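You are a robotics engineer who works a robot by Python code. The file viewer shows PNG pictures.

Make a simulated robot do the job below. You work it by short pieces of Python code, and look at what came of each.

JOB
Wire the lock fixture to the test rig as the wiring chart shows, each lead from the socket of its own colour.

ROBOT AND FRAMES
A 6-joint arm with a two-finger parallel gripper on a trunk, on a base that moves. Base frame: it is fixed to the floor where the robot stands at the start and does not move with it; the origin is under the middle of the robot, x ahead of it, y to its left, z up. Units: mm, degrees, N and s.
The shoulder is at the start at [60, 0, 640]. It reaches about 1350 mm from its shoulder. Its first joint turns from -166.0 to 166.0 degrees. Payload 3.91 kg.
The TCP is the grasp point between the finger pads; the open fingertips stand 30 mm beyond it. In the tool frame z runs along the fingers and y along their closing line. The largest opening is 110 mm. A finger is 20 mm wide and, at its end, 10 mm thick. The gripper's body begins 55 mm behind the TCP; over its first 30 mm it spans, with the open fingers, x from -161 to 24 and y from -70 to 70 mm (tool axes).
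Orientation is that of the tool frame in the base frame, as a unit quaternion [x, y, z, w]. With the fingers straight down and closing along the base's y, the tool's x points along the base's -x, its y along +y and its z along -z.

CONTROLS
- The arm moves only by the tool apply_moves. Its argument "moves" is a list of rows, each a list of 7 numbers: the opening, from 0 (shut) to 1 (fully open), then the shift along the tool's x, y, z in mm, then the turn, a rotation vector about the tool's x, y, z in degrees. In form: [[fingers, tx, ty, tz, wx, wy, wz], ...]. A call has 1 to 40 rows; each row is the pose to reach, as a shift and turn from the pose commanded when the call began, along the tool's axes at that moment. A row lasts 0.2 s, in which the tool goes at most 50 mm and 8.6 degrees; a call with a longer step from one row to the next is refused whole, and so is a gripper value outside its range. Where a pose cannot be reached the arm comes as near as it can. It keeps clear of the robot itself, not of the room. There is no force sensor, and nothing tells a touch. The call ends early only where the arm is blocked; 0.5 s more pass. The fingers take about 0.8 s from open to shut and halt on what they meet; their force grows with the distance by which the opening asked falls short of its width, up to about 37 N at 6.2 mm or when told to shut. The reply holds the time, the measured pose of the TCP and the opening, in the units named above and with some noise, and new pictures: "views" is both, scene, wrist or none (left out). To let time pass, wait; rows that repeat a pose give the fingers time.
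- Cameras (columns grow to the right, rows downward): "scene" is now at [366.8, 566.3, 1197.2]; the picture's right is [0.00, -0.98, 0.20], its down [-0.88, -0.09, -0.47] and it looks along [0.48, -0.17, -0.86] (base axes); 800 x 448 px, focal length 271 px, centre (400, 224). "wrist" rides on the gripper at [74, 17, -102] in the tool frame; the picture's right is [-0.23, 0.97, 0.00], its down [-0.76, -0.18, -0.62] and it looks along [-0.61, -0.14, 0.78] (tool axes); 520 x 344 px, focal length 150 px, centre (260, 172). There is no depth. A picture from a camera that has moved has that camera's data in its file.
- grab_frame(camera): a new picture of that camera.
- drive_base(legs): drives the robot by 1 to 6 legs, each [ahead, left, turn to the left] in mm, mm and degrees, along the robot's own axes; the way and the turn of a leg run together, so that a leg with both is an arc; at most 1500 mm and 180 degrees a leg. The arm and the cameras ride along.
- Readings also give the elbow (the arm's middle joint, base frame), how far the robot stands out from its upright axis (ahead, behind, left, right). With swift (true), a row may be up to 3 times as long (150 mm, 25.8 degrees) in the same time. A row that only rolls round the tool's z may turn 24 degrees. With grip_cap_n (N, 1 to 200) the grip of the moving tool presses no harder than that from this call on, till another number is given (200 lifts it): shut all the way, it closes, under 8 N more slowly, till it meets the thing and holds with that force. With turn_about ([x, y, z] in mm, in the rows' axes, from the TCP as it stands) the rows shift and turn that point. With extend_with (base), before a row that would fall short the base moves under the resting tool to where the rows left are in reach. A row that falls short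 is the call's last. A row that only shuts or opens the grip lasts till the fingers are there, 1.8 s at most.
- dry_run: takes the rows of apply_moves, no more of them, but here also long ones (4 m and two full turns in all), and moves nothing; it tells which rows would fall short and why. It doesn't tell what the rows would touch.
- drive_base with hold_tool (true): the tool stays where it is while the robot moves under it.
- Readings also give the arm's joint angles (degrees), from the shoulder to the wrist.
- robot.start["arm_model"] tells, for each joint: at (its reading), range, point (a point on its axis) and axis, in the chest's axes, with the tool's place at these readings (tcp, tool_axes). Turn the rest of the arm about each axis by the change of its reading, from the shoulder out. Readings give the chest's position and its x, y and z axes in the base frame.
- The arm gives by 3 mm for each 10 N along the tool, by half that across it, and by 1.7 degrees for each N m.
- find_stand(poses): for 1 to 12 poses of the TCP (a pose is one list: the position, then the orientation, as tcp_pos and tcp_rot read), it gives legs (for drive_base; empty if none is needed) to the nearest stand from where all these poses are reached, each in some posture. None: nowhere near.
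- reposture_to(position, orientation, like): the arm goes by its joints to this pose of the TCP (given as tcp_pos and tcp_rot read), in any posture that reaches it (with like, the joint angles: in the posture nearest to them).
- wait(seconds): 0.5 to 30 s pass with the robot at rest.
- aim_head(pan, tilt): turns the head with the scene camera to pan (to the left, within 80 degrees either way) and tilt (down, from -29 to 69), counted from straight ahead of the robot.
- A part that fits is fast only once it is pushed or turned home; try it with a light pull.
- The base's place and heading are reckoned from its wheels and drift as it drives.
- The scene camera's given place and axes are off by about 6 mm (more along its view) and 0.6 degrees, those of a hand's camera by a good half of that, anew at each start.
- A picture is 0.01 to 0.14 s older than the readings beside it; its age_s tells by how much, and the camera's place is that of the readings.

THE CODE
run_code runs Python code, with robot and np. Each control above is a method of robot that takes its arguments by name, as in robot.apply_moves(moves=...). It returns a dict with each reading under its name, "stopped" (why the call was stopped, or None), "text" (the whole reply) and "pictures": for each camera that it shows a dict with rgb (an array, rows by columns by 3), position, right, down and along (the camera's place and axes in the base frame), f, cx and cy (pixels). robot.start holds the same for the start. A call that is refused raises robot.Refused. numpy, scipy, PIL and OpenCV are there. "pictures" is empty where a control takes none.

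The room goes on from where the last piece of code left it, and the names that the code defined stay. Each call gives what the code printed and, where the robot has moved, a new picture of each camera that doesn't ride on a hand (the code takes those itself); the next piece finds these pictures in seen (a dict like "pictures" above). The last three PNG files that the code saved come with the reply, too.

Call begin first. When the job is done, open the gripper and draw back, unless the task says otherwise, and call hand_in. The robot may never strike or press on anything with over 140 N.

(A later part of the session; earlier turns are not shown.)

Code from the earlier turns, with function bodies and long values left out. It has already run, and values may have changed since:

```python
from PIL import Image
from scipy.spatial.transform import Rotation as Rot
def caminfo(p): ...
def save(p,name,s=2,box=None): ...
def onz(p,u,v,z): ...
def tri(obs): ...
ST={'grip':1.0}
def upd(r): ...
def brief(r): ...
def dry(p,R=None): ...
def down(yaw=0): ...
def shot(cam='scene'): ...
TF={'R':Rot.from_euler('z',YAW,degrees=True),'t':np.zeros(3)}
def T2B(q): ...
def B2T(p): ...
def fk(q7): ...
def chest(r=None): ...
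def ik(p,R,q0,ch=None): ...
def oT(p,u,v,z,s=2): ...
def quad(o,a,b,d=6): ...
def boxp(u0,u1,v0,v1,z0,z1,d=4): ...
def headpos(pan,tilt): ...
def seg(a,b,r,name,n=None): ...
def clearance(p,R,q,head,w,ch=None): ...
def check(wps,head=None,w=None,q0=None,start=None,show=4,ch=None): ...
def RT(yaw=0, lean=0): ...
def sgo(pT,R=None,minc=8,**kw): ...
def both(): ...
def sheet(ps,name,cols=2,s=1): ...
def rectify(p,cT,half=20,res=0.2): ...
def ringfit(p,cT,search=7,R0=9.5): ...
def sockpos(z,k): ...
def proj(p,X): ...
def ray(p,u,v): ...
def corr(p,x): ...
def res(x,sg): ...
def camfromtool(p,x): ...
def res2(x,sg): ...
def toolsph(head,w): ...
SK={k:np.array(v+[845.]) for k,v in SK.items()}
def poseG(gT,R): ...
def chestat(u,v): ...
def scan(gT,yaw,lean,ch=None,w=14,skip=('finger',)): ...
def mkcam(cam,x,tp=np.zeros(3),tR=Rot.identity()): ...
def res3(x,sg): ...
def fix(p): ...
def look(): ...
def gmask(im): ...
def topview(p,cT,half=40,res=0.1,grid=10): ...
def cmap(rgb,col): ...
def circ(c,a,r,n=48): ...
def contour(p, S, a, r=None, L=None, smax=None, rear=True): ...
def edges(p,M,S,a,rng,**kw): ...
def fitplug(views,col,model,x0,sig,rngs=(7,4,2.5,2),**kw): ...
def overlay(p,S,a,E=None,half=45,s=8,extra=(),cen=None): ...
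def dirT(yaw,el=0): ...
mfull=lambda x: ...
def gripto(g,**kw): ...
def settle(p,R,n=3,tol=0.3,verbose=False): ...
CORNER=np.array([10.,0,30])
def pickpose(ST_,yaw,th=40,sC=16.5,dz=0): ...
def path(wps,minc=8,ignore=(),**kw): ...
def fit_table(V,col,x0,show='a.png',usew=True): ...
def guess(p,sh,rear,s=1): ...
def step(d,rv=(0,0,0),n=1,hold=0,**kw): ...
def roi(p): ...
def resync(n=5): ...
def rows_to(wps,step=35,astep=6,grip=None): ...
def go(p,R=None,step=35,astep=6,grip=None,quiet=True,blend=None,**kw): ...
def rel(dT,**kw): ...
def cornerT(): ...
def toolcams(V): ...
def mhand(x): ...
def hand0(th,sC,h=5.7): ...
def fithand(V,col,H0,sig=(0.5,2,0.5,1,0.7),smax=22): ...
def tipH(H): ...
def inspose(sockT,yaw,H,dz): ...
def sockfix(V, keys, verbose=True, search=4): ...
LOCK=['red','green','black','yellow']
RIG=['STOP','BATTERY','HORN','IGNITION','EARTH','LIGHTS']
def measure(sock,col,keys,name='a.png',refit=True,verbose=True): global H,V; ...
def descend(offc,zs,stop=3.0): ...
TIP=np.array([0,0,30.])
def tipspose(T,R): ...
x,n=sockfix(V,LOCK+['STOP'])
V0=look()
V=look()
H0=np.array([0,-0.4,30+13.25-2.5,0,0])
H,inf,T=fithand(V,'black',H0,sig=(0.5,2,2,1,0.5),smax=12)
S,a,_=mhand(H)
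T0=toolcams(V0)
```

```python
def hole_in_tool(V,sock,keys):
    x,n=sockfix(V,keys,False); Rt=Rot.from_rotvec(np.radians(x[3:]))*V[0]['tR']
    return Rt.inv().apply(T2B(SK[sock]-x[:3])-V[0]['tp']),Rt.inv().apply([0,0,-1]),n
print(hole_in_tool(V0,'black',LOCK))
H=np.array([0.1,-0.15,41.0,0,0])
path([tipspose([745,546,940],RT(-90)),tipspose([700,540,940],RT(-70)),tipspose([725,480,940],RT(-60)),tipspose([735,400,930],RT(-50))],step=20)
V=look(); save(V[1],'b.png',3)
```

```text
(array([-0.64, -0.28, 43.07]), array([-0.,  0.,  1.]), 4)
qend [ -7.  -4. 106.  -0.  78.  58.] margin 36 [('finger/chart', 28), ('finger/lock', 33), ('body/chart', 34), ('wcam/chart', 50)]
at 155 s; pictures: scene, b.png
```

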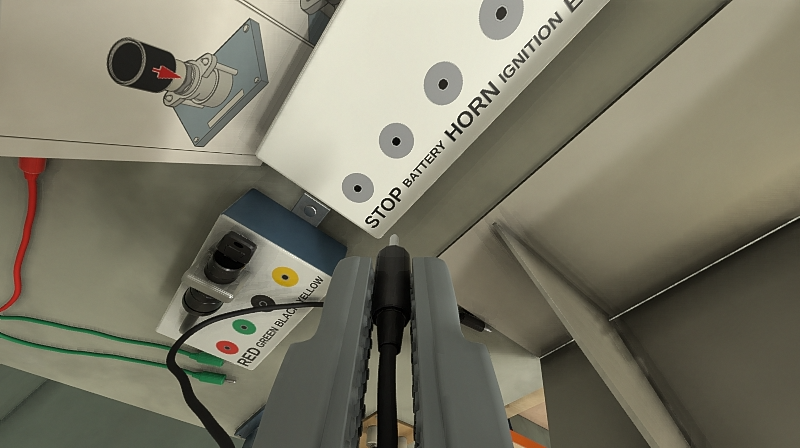

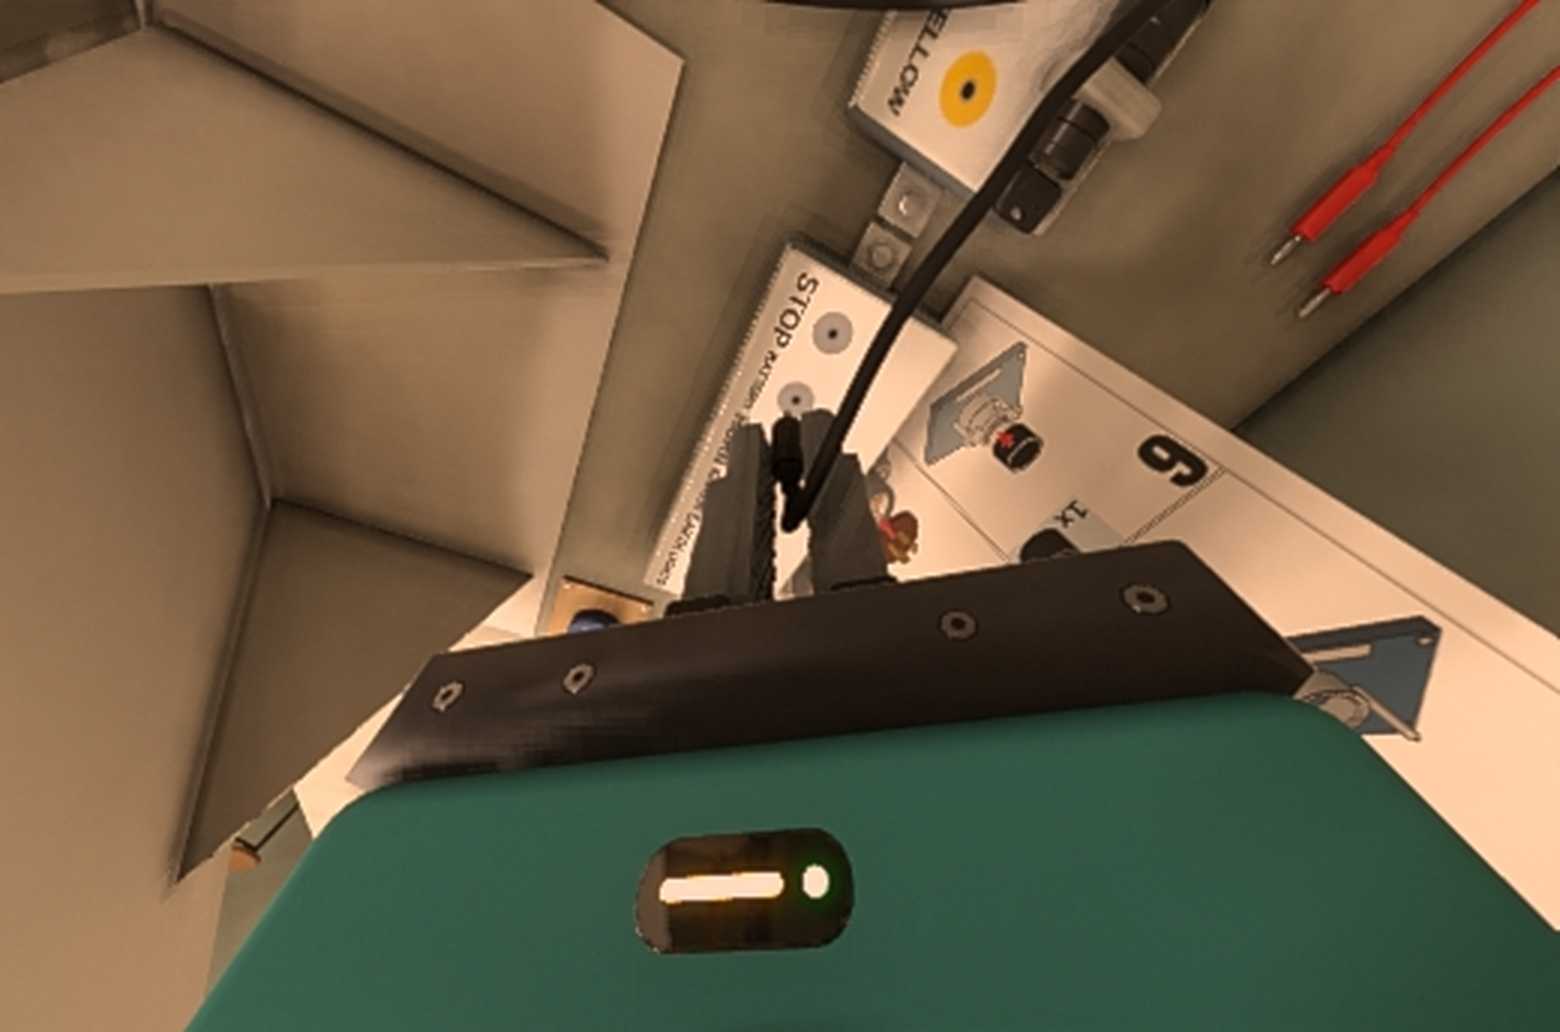

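```python
H=np.array([-0.3,-0.25,40.7,0,0])
YI=-30
p,R=inspose(SK['IGNITION'],YI,H,25); path([(p,R)],step=20)
p,R=inspose(SK['IGNITION'],YI,H,6); path([(p,R)],step=8)
off,offc,_=measure('IGNITION','black',RIG,refit=False)
```

```text
qend [  2.  -2. 108.  -0.  74.  28.] margin 38 [('finger/chart', 33), ('wcam/chart', 47), ('fore/chart', 49), ('finger/rig', 49)]
qend [  2.  -2. 110.  -0.  72.  29.] margin 37 [('finger/rig', 30), ('fore/chart', 35), ('wcam/chart', 37), ('finger/lamps', 43)]
   scene STOP [1.12 2.84] r 9.69 inl 1.00
   scene BATTERY [1.1  2.12] r 9.70 inl 1.00
   scene HORN [1.05 1.44] r 9.70 inl 0.67
   scene IGNITION [1.02 0.81] r 9.75 inl 0.86
   scene EARTH [1.   0.12] r 9.69 inl 0.81
   wrist STOP [ 1.89 -0.22] r 9.59 inl 1.00
   wrist BATTERY [ 2.03 -0.42] r 9.57 inl 1.00
   wrist HORN [ 2.23 -0.64] r 9.55 inl 1.00
   wrist IGNITION [ 2.35 -0.66] r 9.53 inl 0.68
   wrist LIGHTS [ 2.58 -0.8 ] r 9.31 inl 0.91
  fix [-1.91 -0.13 -1.78 -0.03  0.02  0.06] n 10 rms 1.4233096399898728
tip-hole [0.   0.69 5.12] commanded [-1.34  0.09  4.49] axis [ 0.  0. -1.]
at 158 s; pictures: scene, a.png
```

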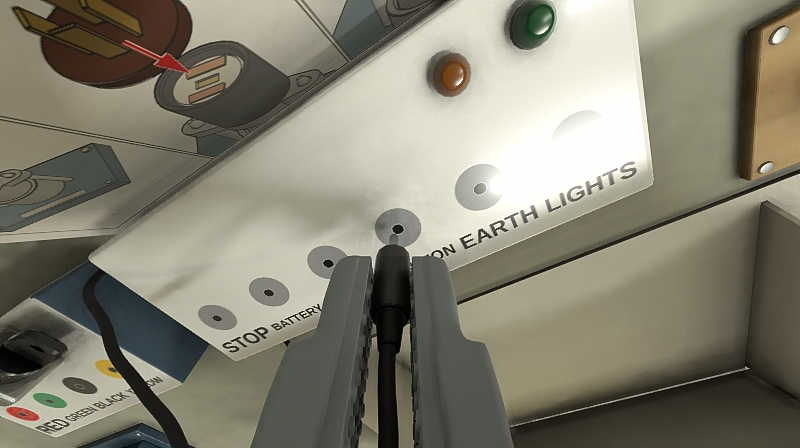

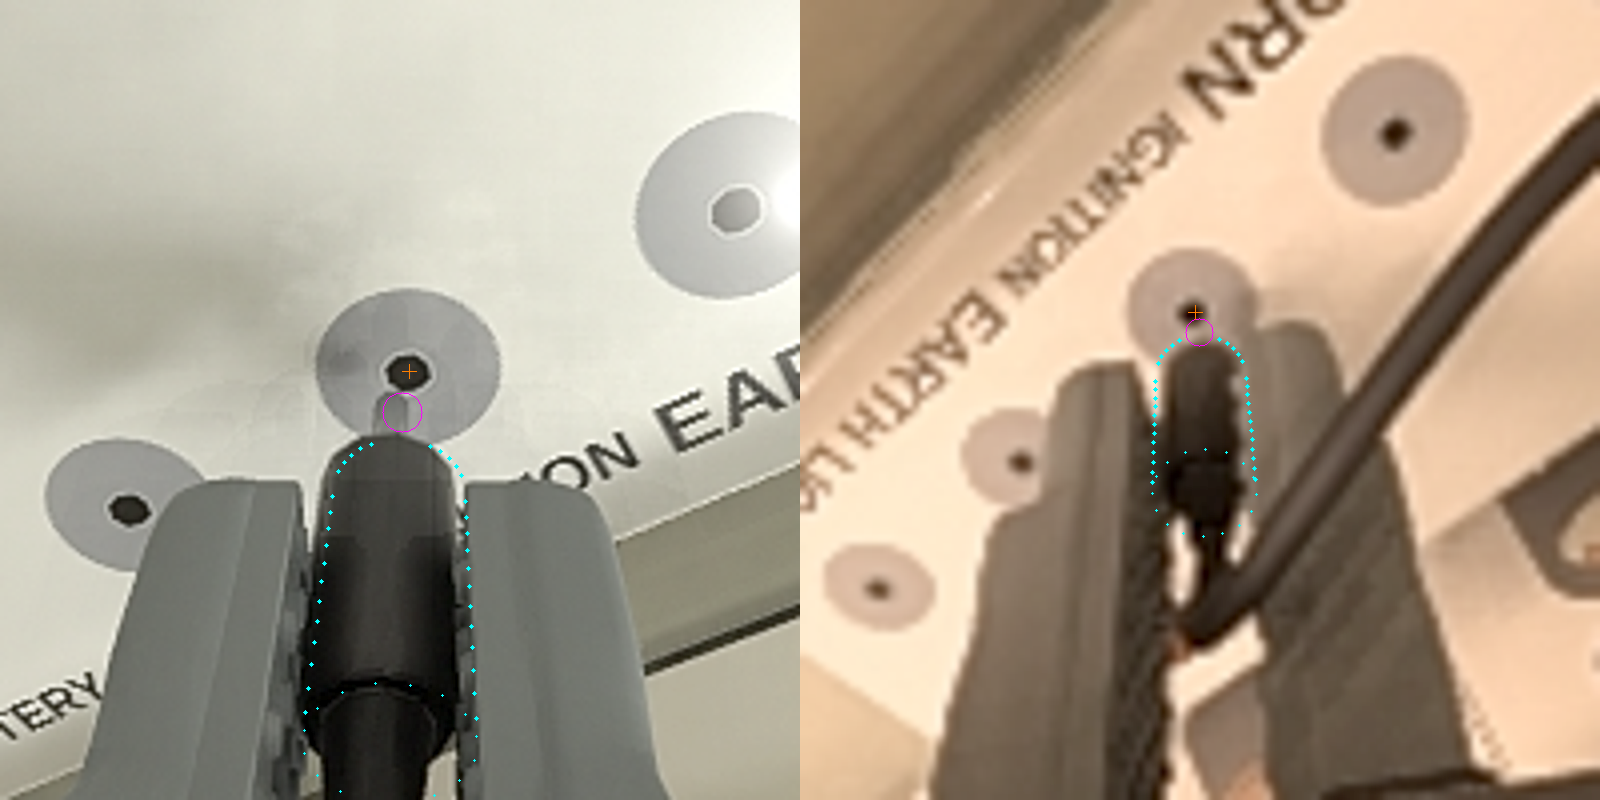

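```python
def measure(sock,col,keys,name='a.png',refit=True,verbose=False,smax=14):
    global V
    V=look(); x,n=sockfix(V,keys,verbose)
    if refit:
        Hn,inf,T=fithand(V,col,H,sig=(0.15,3,0.15,0.1,0.1),smax=smax)
    else: Hn=H; T=toolcams(V); inf={'inl':None}
    Rx=Rot.from_rotvec(np.radians(x[3:])); Rt=Rx*ST['R']
    tip=B2T(ST['p']+Rt.apply(tipH(Hn)))+x[:3]; off=tip-SK[sock]
    offc=off+0.35*(B2T(ST['cp'])-B2T(ST['p']))
    hole=Rt.inv().apply(T2B(SK[sock]-x[:3])-ST['p']); S,a,_=mhand(Hn)
    print('tip-hole',off,'cmd',offc,'axis',TF['R'].inv().apply(Rt.apply(a)),'rings',n,'hand',Hn,inf['inl'])
    if name: sheet([overlay(T[0],S,a,half=66,s=6,extra=[hole],cen=proj(T[0],tipH(Hn))+[0,15]),overlay(T[1],S,a,half=50,s=8,extra=[hole])],name)
    return off,offc,Hn
off,offc,Hn=measure('IGNITION','black',RIG,None)
rel(np.array([0,0,2])-offc,step=5,blend=0)
off,offc,Hn=measure('IGNITION','black',RIG,None)
base=ST['cp']-TF['R'].apply([0.7*offc[0],0.7*offc[1],offc[2]])
go(base+[0,0,-3],step=3,blend=0); print(ST['err'])
off,offc,Hn=measure('IGNITION','black',RIG)
```

```text
tip-hole [0.51 1.57 4.3 ] cmd [0.08 1.37 4.08] axis [ 0.  0. -1.] rings 10 hand [-0.29  0.77 41.54  0.01 -0.02] 30
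tip-hole [-0.46  0.25  2.04] cmd [-0.24  0.51  2.21] axis [ 0.  0. -1.] rings 10 hand [-0.28  0.77 41.58  0.01 -0.01] 28
[-0.69  0.6   0.32]
tip-hole [-0.52  0.13 -1.62] cmd [-0.28 -0.11 -1.73] axis [ 0. -0. -1.] rings 12 hand [-0.51  0.72 40.91  0.   -0.05] 25
at 161 s; pictures: scene, a.png
```

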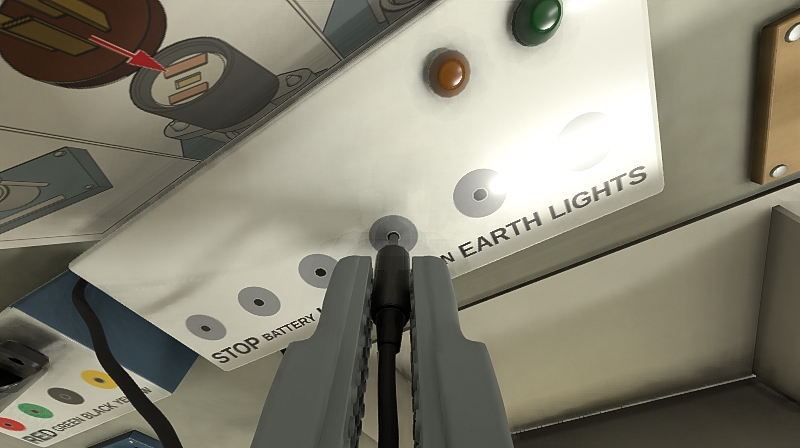

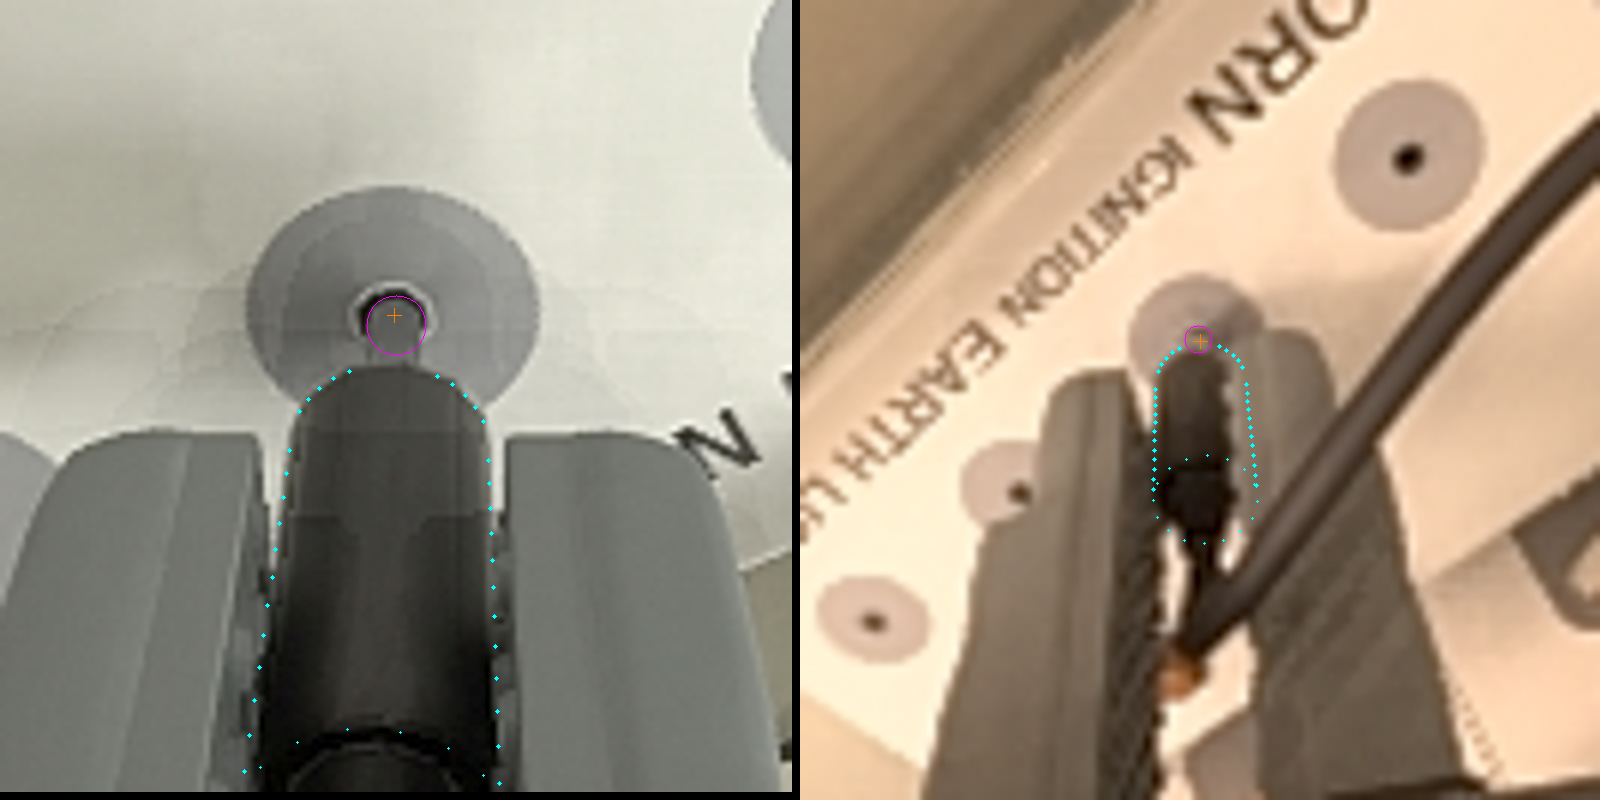

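```python
for z in (-6,-10,-14,-18,-21,-23.5):
    go(base+[0,0,z],step=2.5,blend=0); print('z',z,'err',ST['err'],end=' ')
    off,offc,Hn=measure('IGNITION','black',RIG)
    if ST['err'][2]>6.5: break
```

```text
z -6 err [-0.74  1.72  0.72] tip-hole [-0.33  0.28 -4.08] cmd [-0.1  -0.32 -4.3 ] axis [-0.  0. -1.] rings 11 hand [-0.43  0.68 40.85  0.   -0.03] 26
z -10 err [-1.02 -0.36  0.42] tip-hole [-0.44  0.31 -8.05] cmd [-0.09  0.43 -8.2 ] axis [-0.  0. -1.] rings 10 hand [-0.34  0.69 40.91  0.   -0.03] 22
z -14 err [-0.92  1.14  3.82] tip-hole [ -0.5    0.34 -10.02] cmd [ -0.18  -0.06 -11.29] axis [ 0.01  0.   -1.  ] rings 10 hand [-0.27  0.67 41.01  0.01 -0.03] 23
z -18 err [-1.22  1.88  3.02] tip-hole [ -2.69   1.95 -18.99] cmd [ -2.26   1.29 -20.05] axis [-0. -0. -1.] rings 10 hand [ 2.41  0.95 45.52 -0.   -0.02] 34
z -21 err [-1.13  1.87  6.02] tip-hole [ -2.7    1.96 -19.01] cmd [ -2.34   1.31 -21.11] axis [-0. -0. -1.] rings 10 hand [ 2.41  0.94 45.53 -0.   -0.02] 34
z -23.5 err [-1.13  1.87  8.42] tip-hole [ -2.66   1.95 -18.97] cmd [ -2.3    1.3  -21.92] axis [-0. -0. -1.] rings 9 hand [ 2.39  0.93 45.5  -0.   -0.02] 34
at 168 s; pictures: scene, a.png
```

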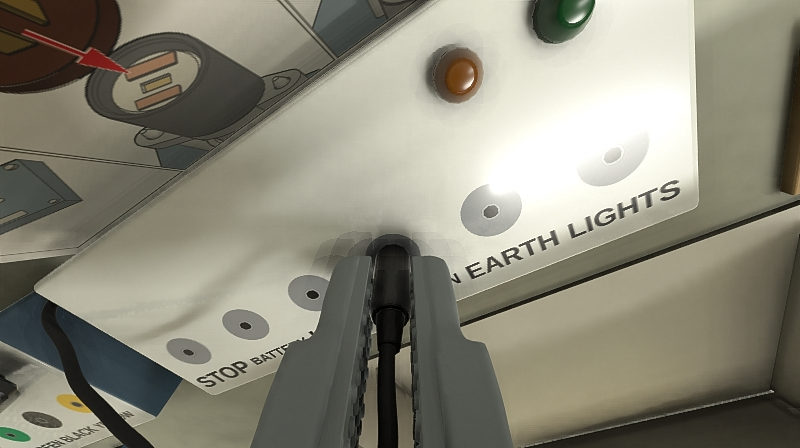

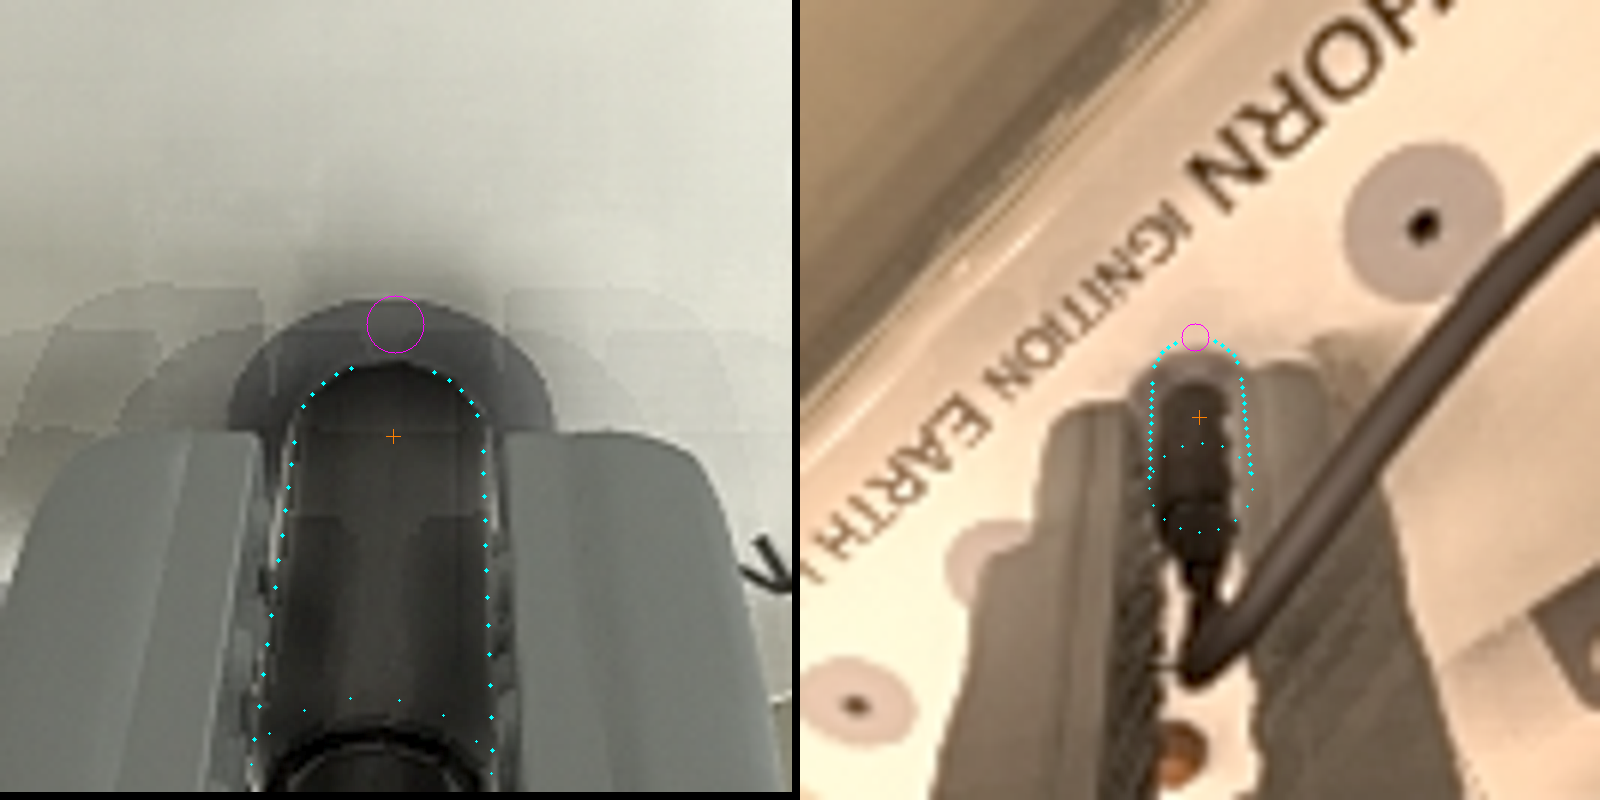

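```python
go(base+[0,0,-15],step=4,blend=0); print(ST['err']); off,_,_=measure('IGNITION','black',RIG,None,refit=False)
go(base+[0,0,-13.6],step=4,blend=0); print(ST['err']); off,_,_=measure('IGNITION','black',RIG,None,refit=False)
go(base+[0,0,-19],step=4,blend=0); print(ST['err']); off,_,_=measure('IGNITION','black',RIG,None,refit=False)
go(base+[0,0,-15.5],step=4,blend=0)
gripto(0.24)
rel([0,0,40],step=10); rel([0,0,50],step=20)
V=look(); save(V[0],'a.png',2)
path([tipspose([740,330,1030],RT(-40)),tipspose([735,520,1030],RT(-40)),tipspose([680,600,1000],RT(-40))])
V=look(); save(V[0],'b.png',2); save(V[1],'c.png',2.5)
```

```text
[-1.03  1.86  0.02]
tip-hole [ -0.92  -0.43 -14.17] cmd [ -0.53  -1.08 -14.18] axis [-0. -0. -1.] rings 10 hand [-0.3  -0.25 40.7   0.    0.  ] None
[-1.13  1.87 -1.38]
tip-hole [ -0.9   -0.43 -14.17] cmd [ -0.5   -1.08 -13.69] axis [-0. -0. -1.] rings 10 hand [-0.3  -0.25 40.7   0.    0.  ] None
[-0.91  1.94  4.02]
tip-hole [ -0.87  -0.41 -14.16] cmd [ -0.59  -1.09 -15.57] axis [-0. -0. -1.] rings 10 hand [-0.3  -0.25 40.7   0.    0.  ] None
qend [-29.  -3.  98.  -0.  85.  69.] margin 27 [('wcam/chart', 63), ('body/chart', 70), ('finger/chart', 77), ('head/chart', 103)]
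at 181 s; pictures: scene, a.png, b.png, c.png
```

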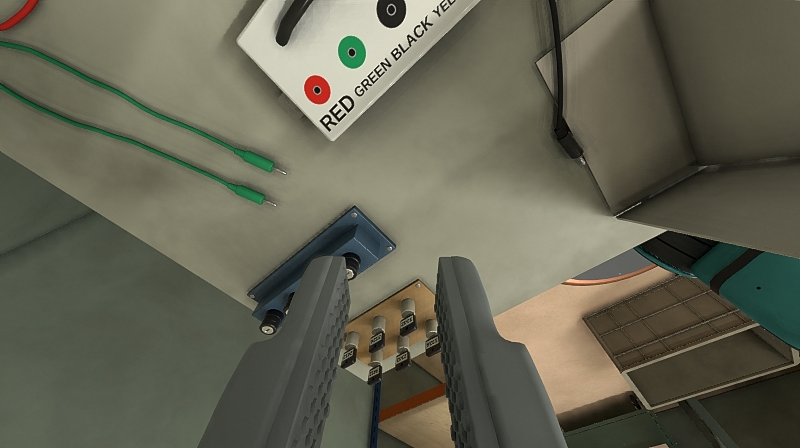

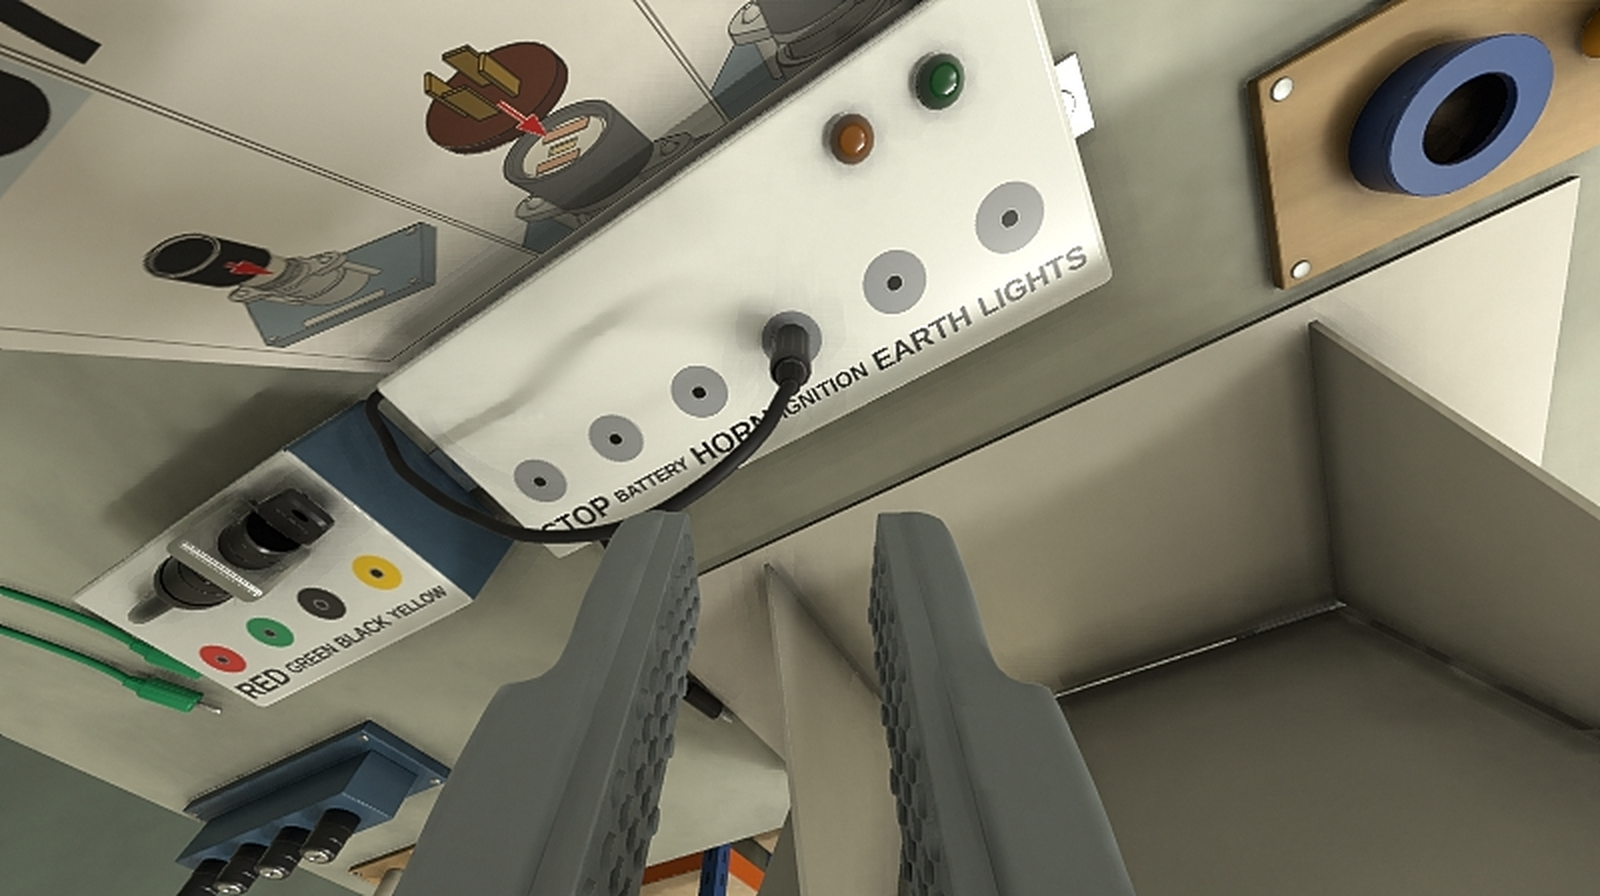

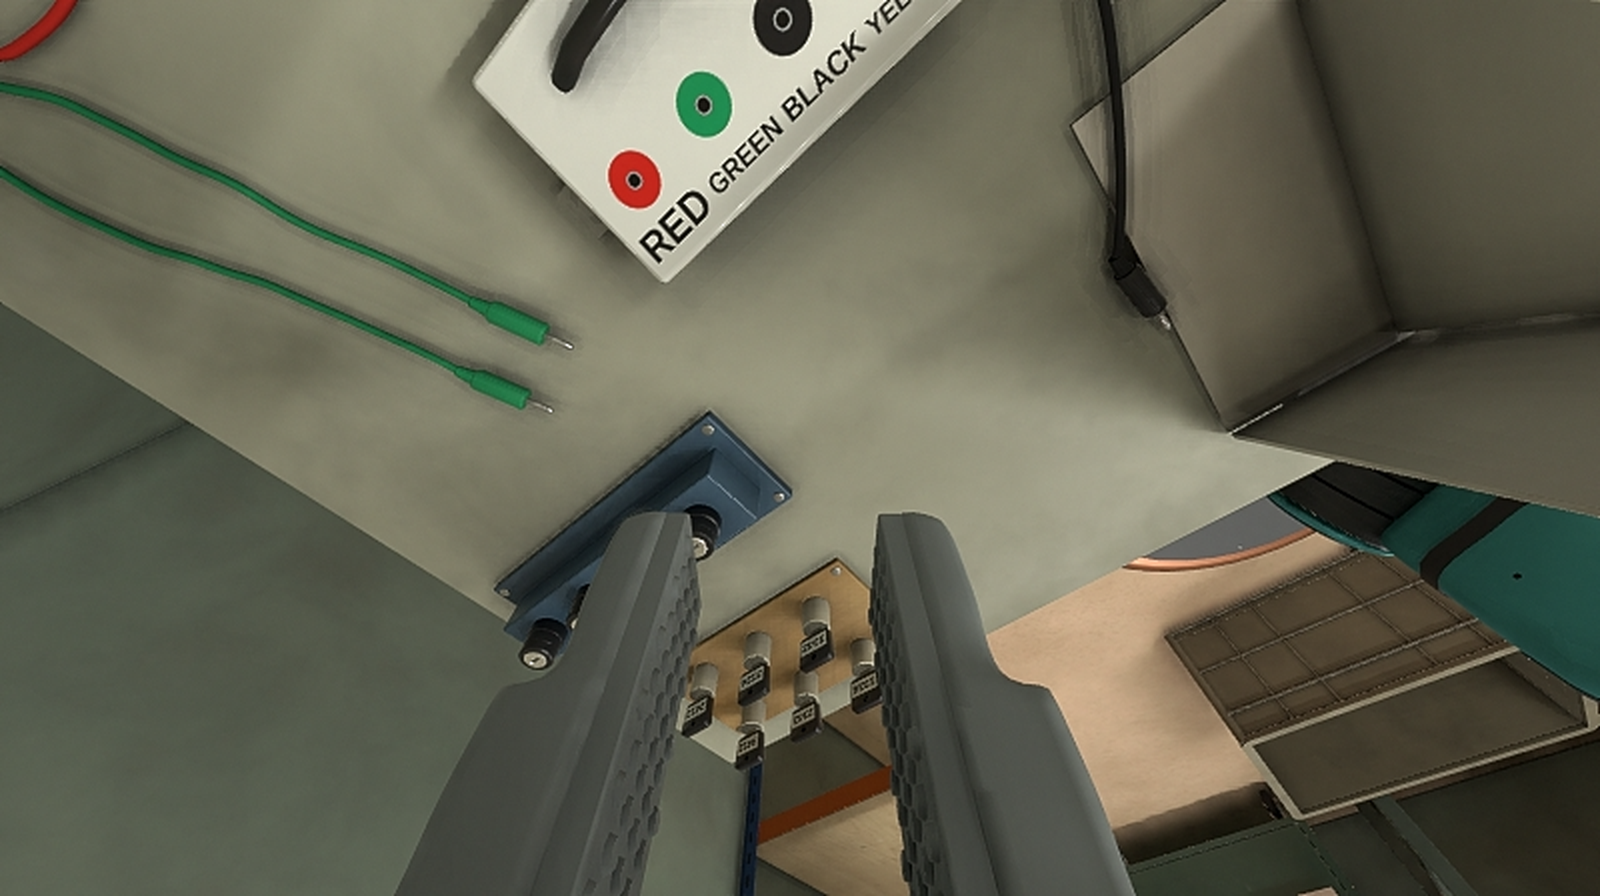

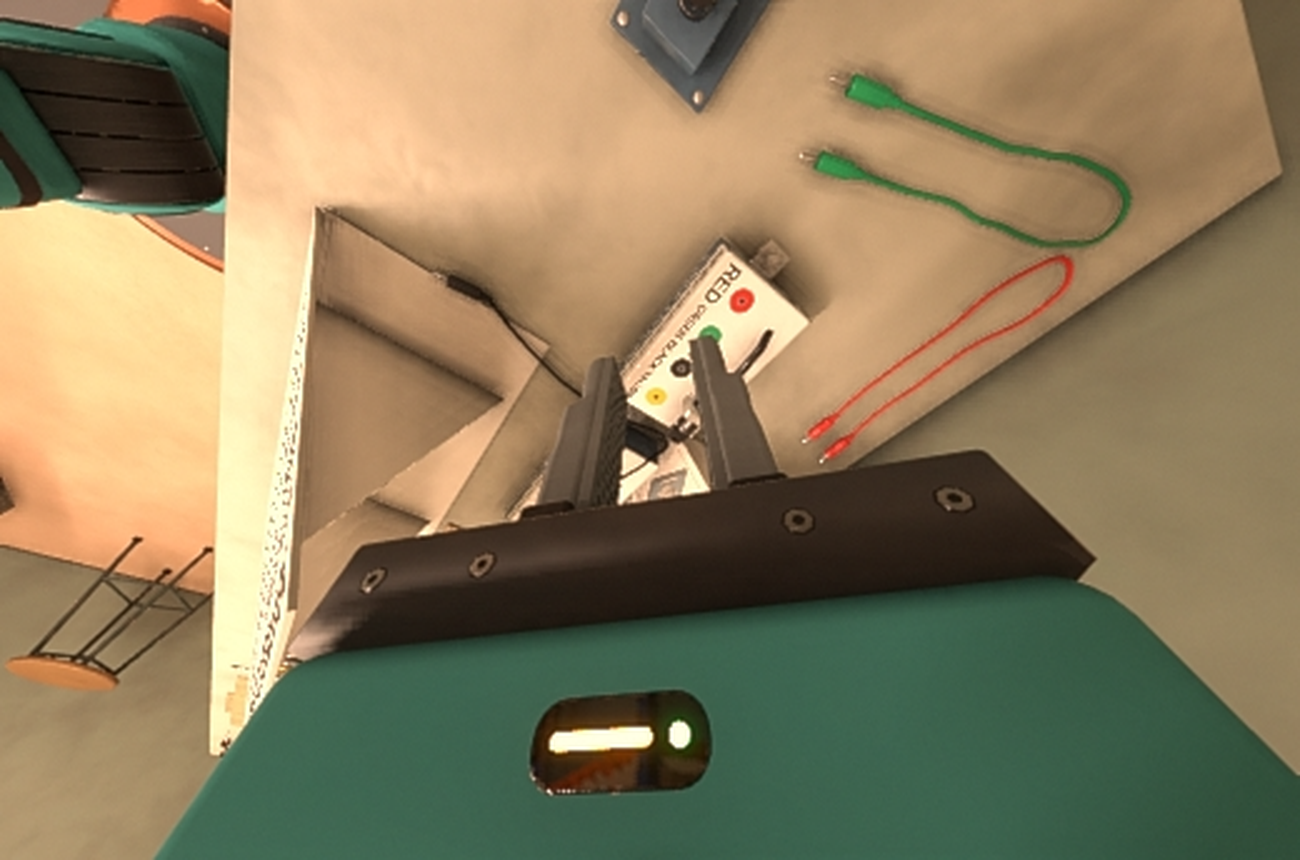

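```python
VA=V
gripto(0.3)
path([tipspose([660,600,930],RT(-90,20)),tipspose([650,520,860],RT(-100,35))])
V=look(); VB=V; save(V[0],'a.png',2); save(V[1],'b.png',2.5)
sheet([topview(V[0],[660,480,803],110,0.25,20),topview(VA[0],[660,480,803],110,0.25,20)],'c.png')
```

```text
qend [-34.   2. 112. -25.  92. 139.] margin 23 [('head/chart', 42), ('finger/lockbox', 43), ('headpivot/chart', 56), ('wcam/blue', 56)]
at 185 s; pictures: scene, a.png, b.png, c.png
```

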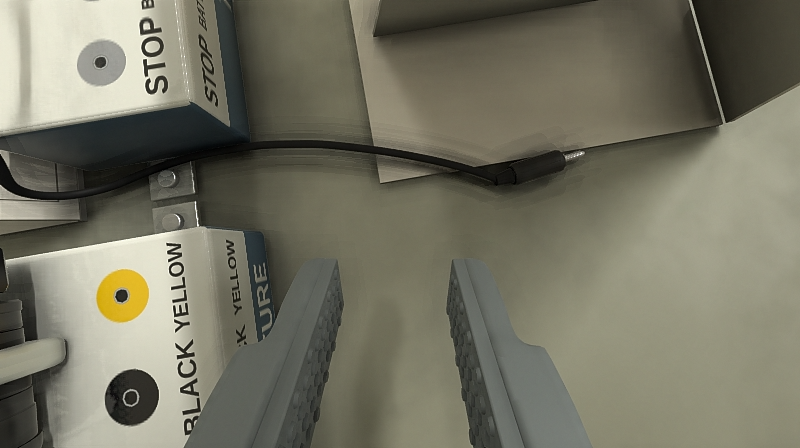

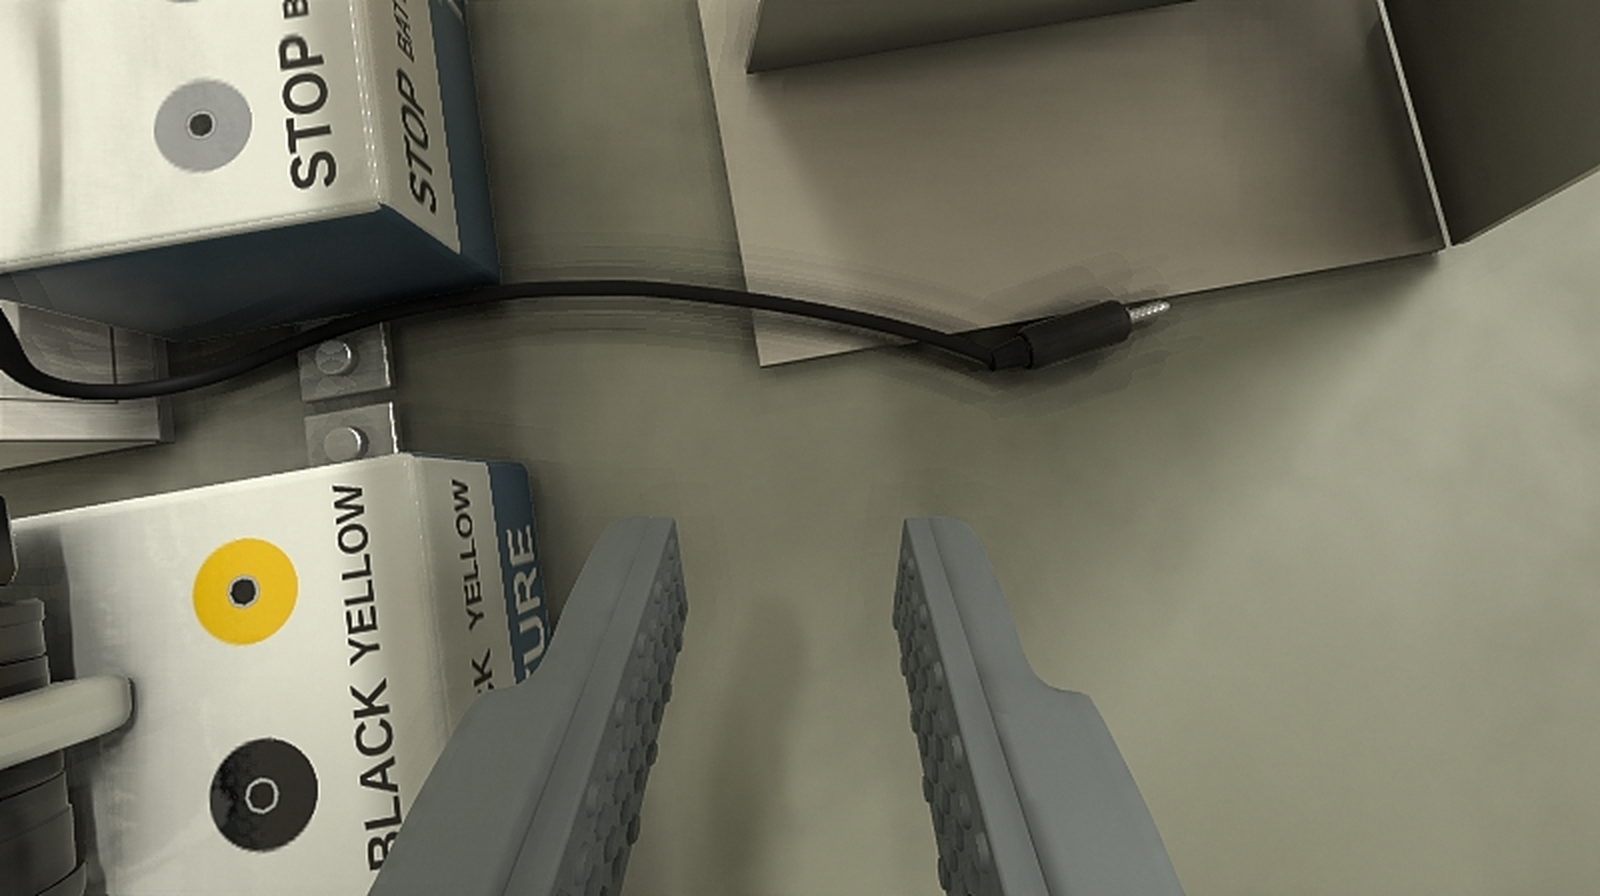

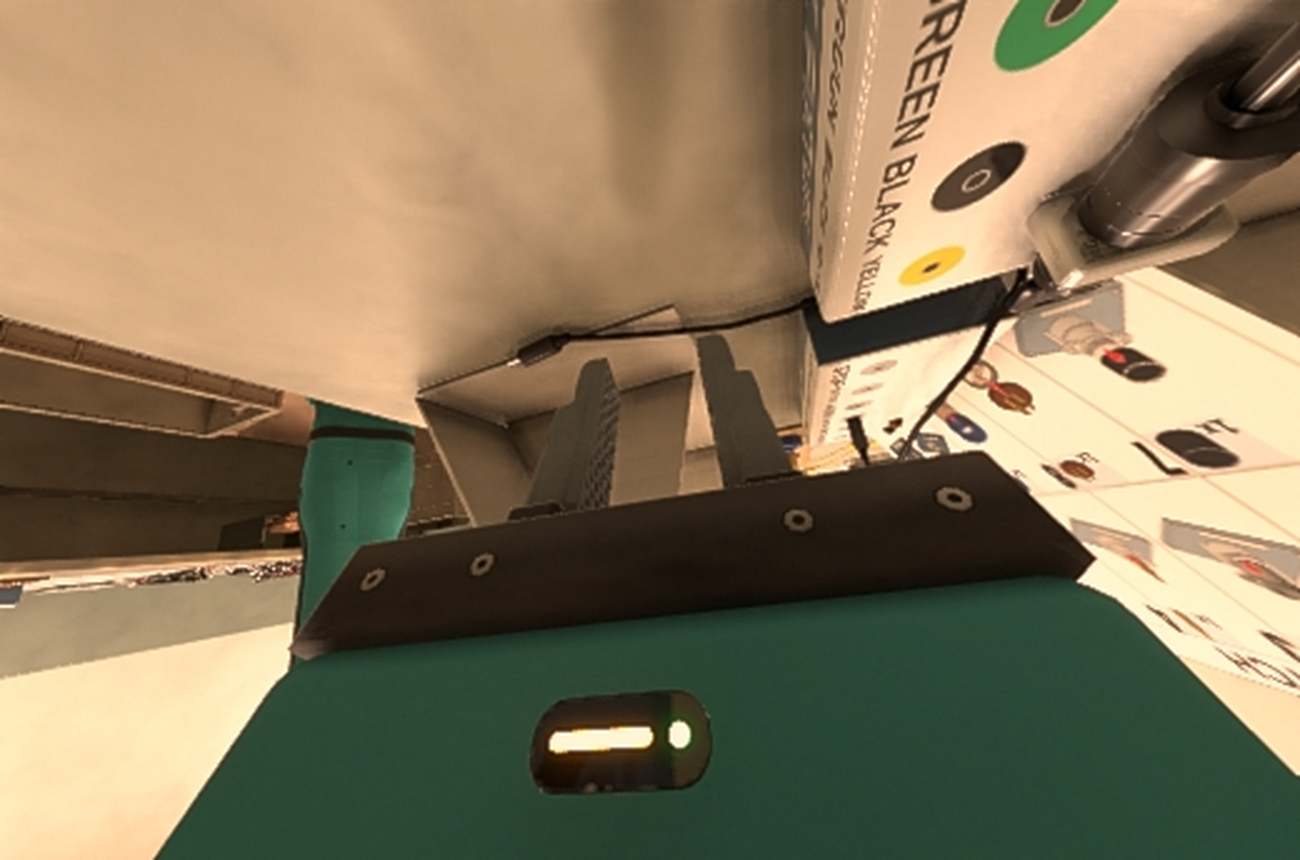

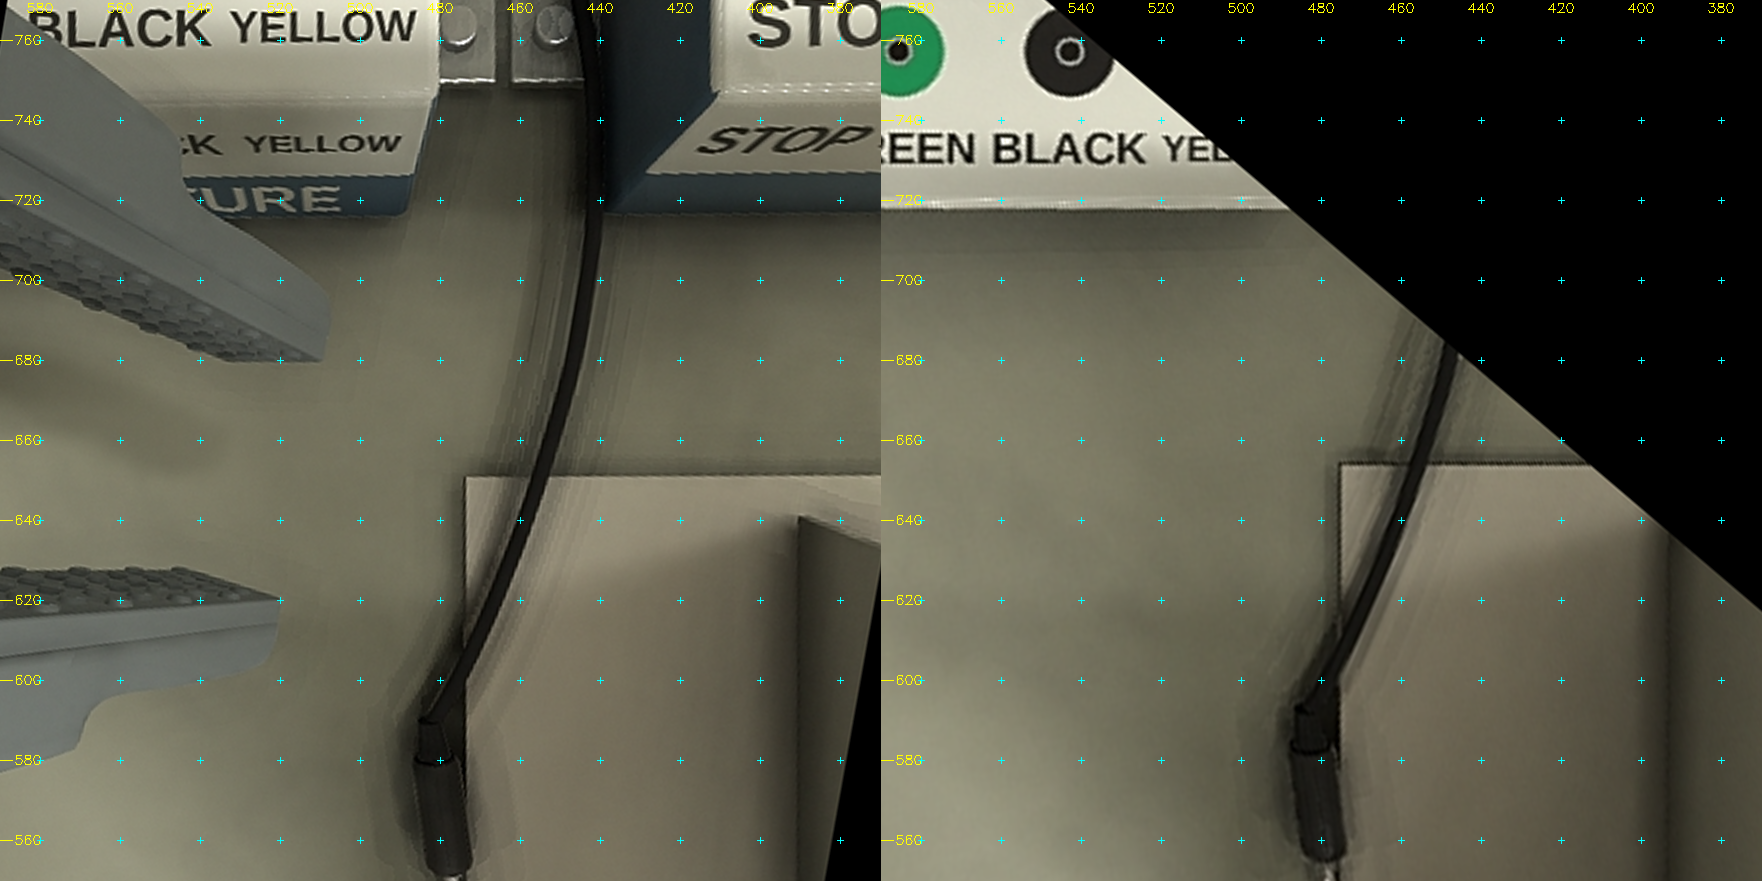

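```python
def cornerpose(T,R,c=CORNER): return T2B(T)-R.apply(c),R
for u in (605,620):
  for yaw,lean in ((-90,35),(-90,45),(-100,45),(-80,45),(-100,52)):
    R=RT(yaw,lean); print(u,yaw,lean,end=' ')
    check([cornerpose([u,455,830],R),cornerpose([u,455,804],R),cornerpose([u+5,590,801],R)],w=0,show=0)
    m,ws,q=check([cornerpose([u,455,830],R),cornerpose([u,455,804],R),cornerpose([u+5,590,801],R)],w=0,show=0)
    print(round(m),[(a+'/'+b,round(v)) for (a,b),v in ws if a!='finger'][:4])
```

```text
605 -90 35 22 [('wcam/blue', -16), ('headpivot/chart', -9), ('head/chart', -3), ('body/chart', 8)]
605 -90 45 22 [('wcam/blue', -18), ('body/blue', -6), ('head/chart', -3), ('wrist/blue', 4)]
605 -100 45 18 [('wcam/blue', -17), ('body/blue', -6), ('head/chart', -1), ('wrist/blue', 4)]
605 -80 45 20 [('wcam/blue', -16), ('body/blue', -9), ('head/chart', -4), ('headpivot/chart', 2)]
605 -100 52 14 [('body/blue', -20), ('wcam/blue', -18), ('wrist/blue', -10), ('head/chart', 6)]
620 -90 35 23 [('wcam/blue', -16), ('headpivot/chart', 4), ('head/chart', 10), ('body/chart', 13)]
620 -90 45 22 [('wcam/blue', -19), ('body/blue', -6), ('wrist/blue', 4), ('head/chart', 10)]
620 -100 45 19 [('wcam/blue', -11), ('body/blue', -8), ('wrist/blue', 4), ('head/chart', 12)]
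620 -80 45 21 [('wcam/blue', -17), ('body/blue', -8), ('wrist/blue', 4), ('head/chart', 9)]
620 -100 52 14 [('body/blue', -20), ('wcam/blue', -15), ('wrist/blue', -10), ('wcam/table', 13)]
at 185 s; pictures: none, as the robot has not moved
```

```python
gripto(0.0)
R=RT(-97,40)
path([cornerpose([632,480,840],R),cornerpose([632,446,825],R),cornerpose([632,446,808],R)],ignore=('finger',),step=12)
for z in (805,803.2):
    go(*cornerpose([632,446,z],R),blend=0); print(cornerT(),ST['err'])
V=look(); save(V[1],'b.png',5,(160,70,360,200))
```

```text
qend [-29.  -1. 121. -31.  87. 136.] margin 23 [('head/chart', 16), ('headpivot/chart', 21), ('wcam/lockbox', 22), ('fore/chart', 26)]
[632.41 446.97 805.24] [0.54 0.84 0.29]
[631.65 445.76 805.04] [-0.23 -0.37  1.89]
at 191 s; pictures: scene, b.png
```

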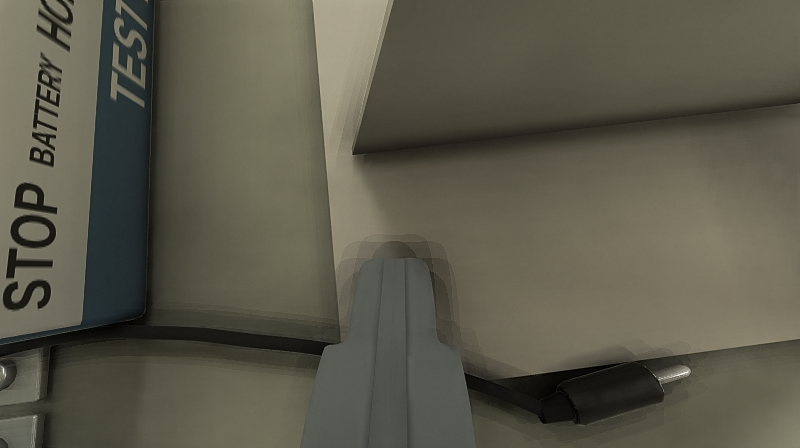

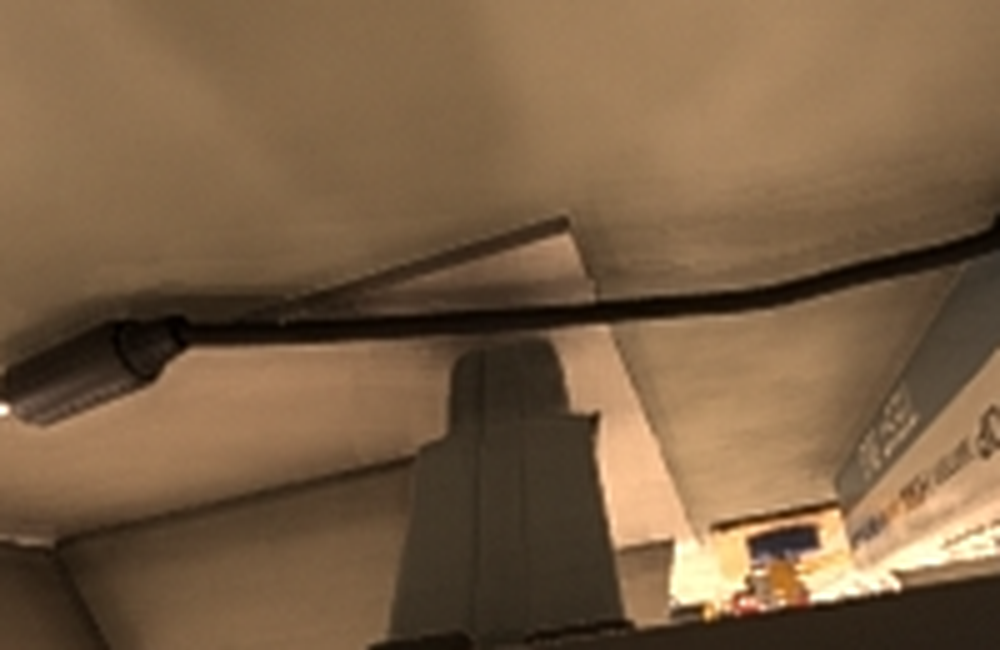

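```python
go(*cornerpose([632,446,805.8],R),blend=0)
go(*cornerpose([630,478,805.8],R),step=6,blend=0); print(cornerT())
go(*cornerpose([629,484,801.3],R),step=3,blend=0); print(cornerT())
V=look(); save(V[0],'a.png',1.5)
path([cornerpose([622,520,801.2],RT(-100,32)),cornerpose([610,560,801.2],RT(-105,18)),cornerpose([600,590,801.2],RT(-110,8))],ignore=('finger',),step=6,astep=3,blend=0.1); print(cornerT())
V=look(); save(V[1],'b.png',2.5)
```

```text
[629.76 478.1  805.18]
[630.13 483.31 802.17]
qend [-34.  -5. 121.  -5.  71. 146.] margin 26 [('headpivot/chart', 23), ('wcam/lockbox', 27), ('wcam/blue', 28), ('body/lockbox', 29)]
[599.98 589.75 800.68]
at 201 s; pictures: scene, a.png, b.png
```

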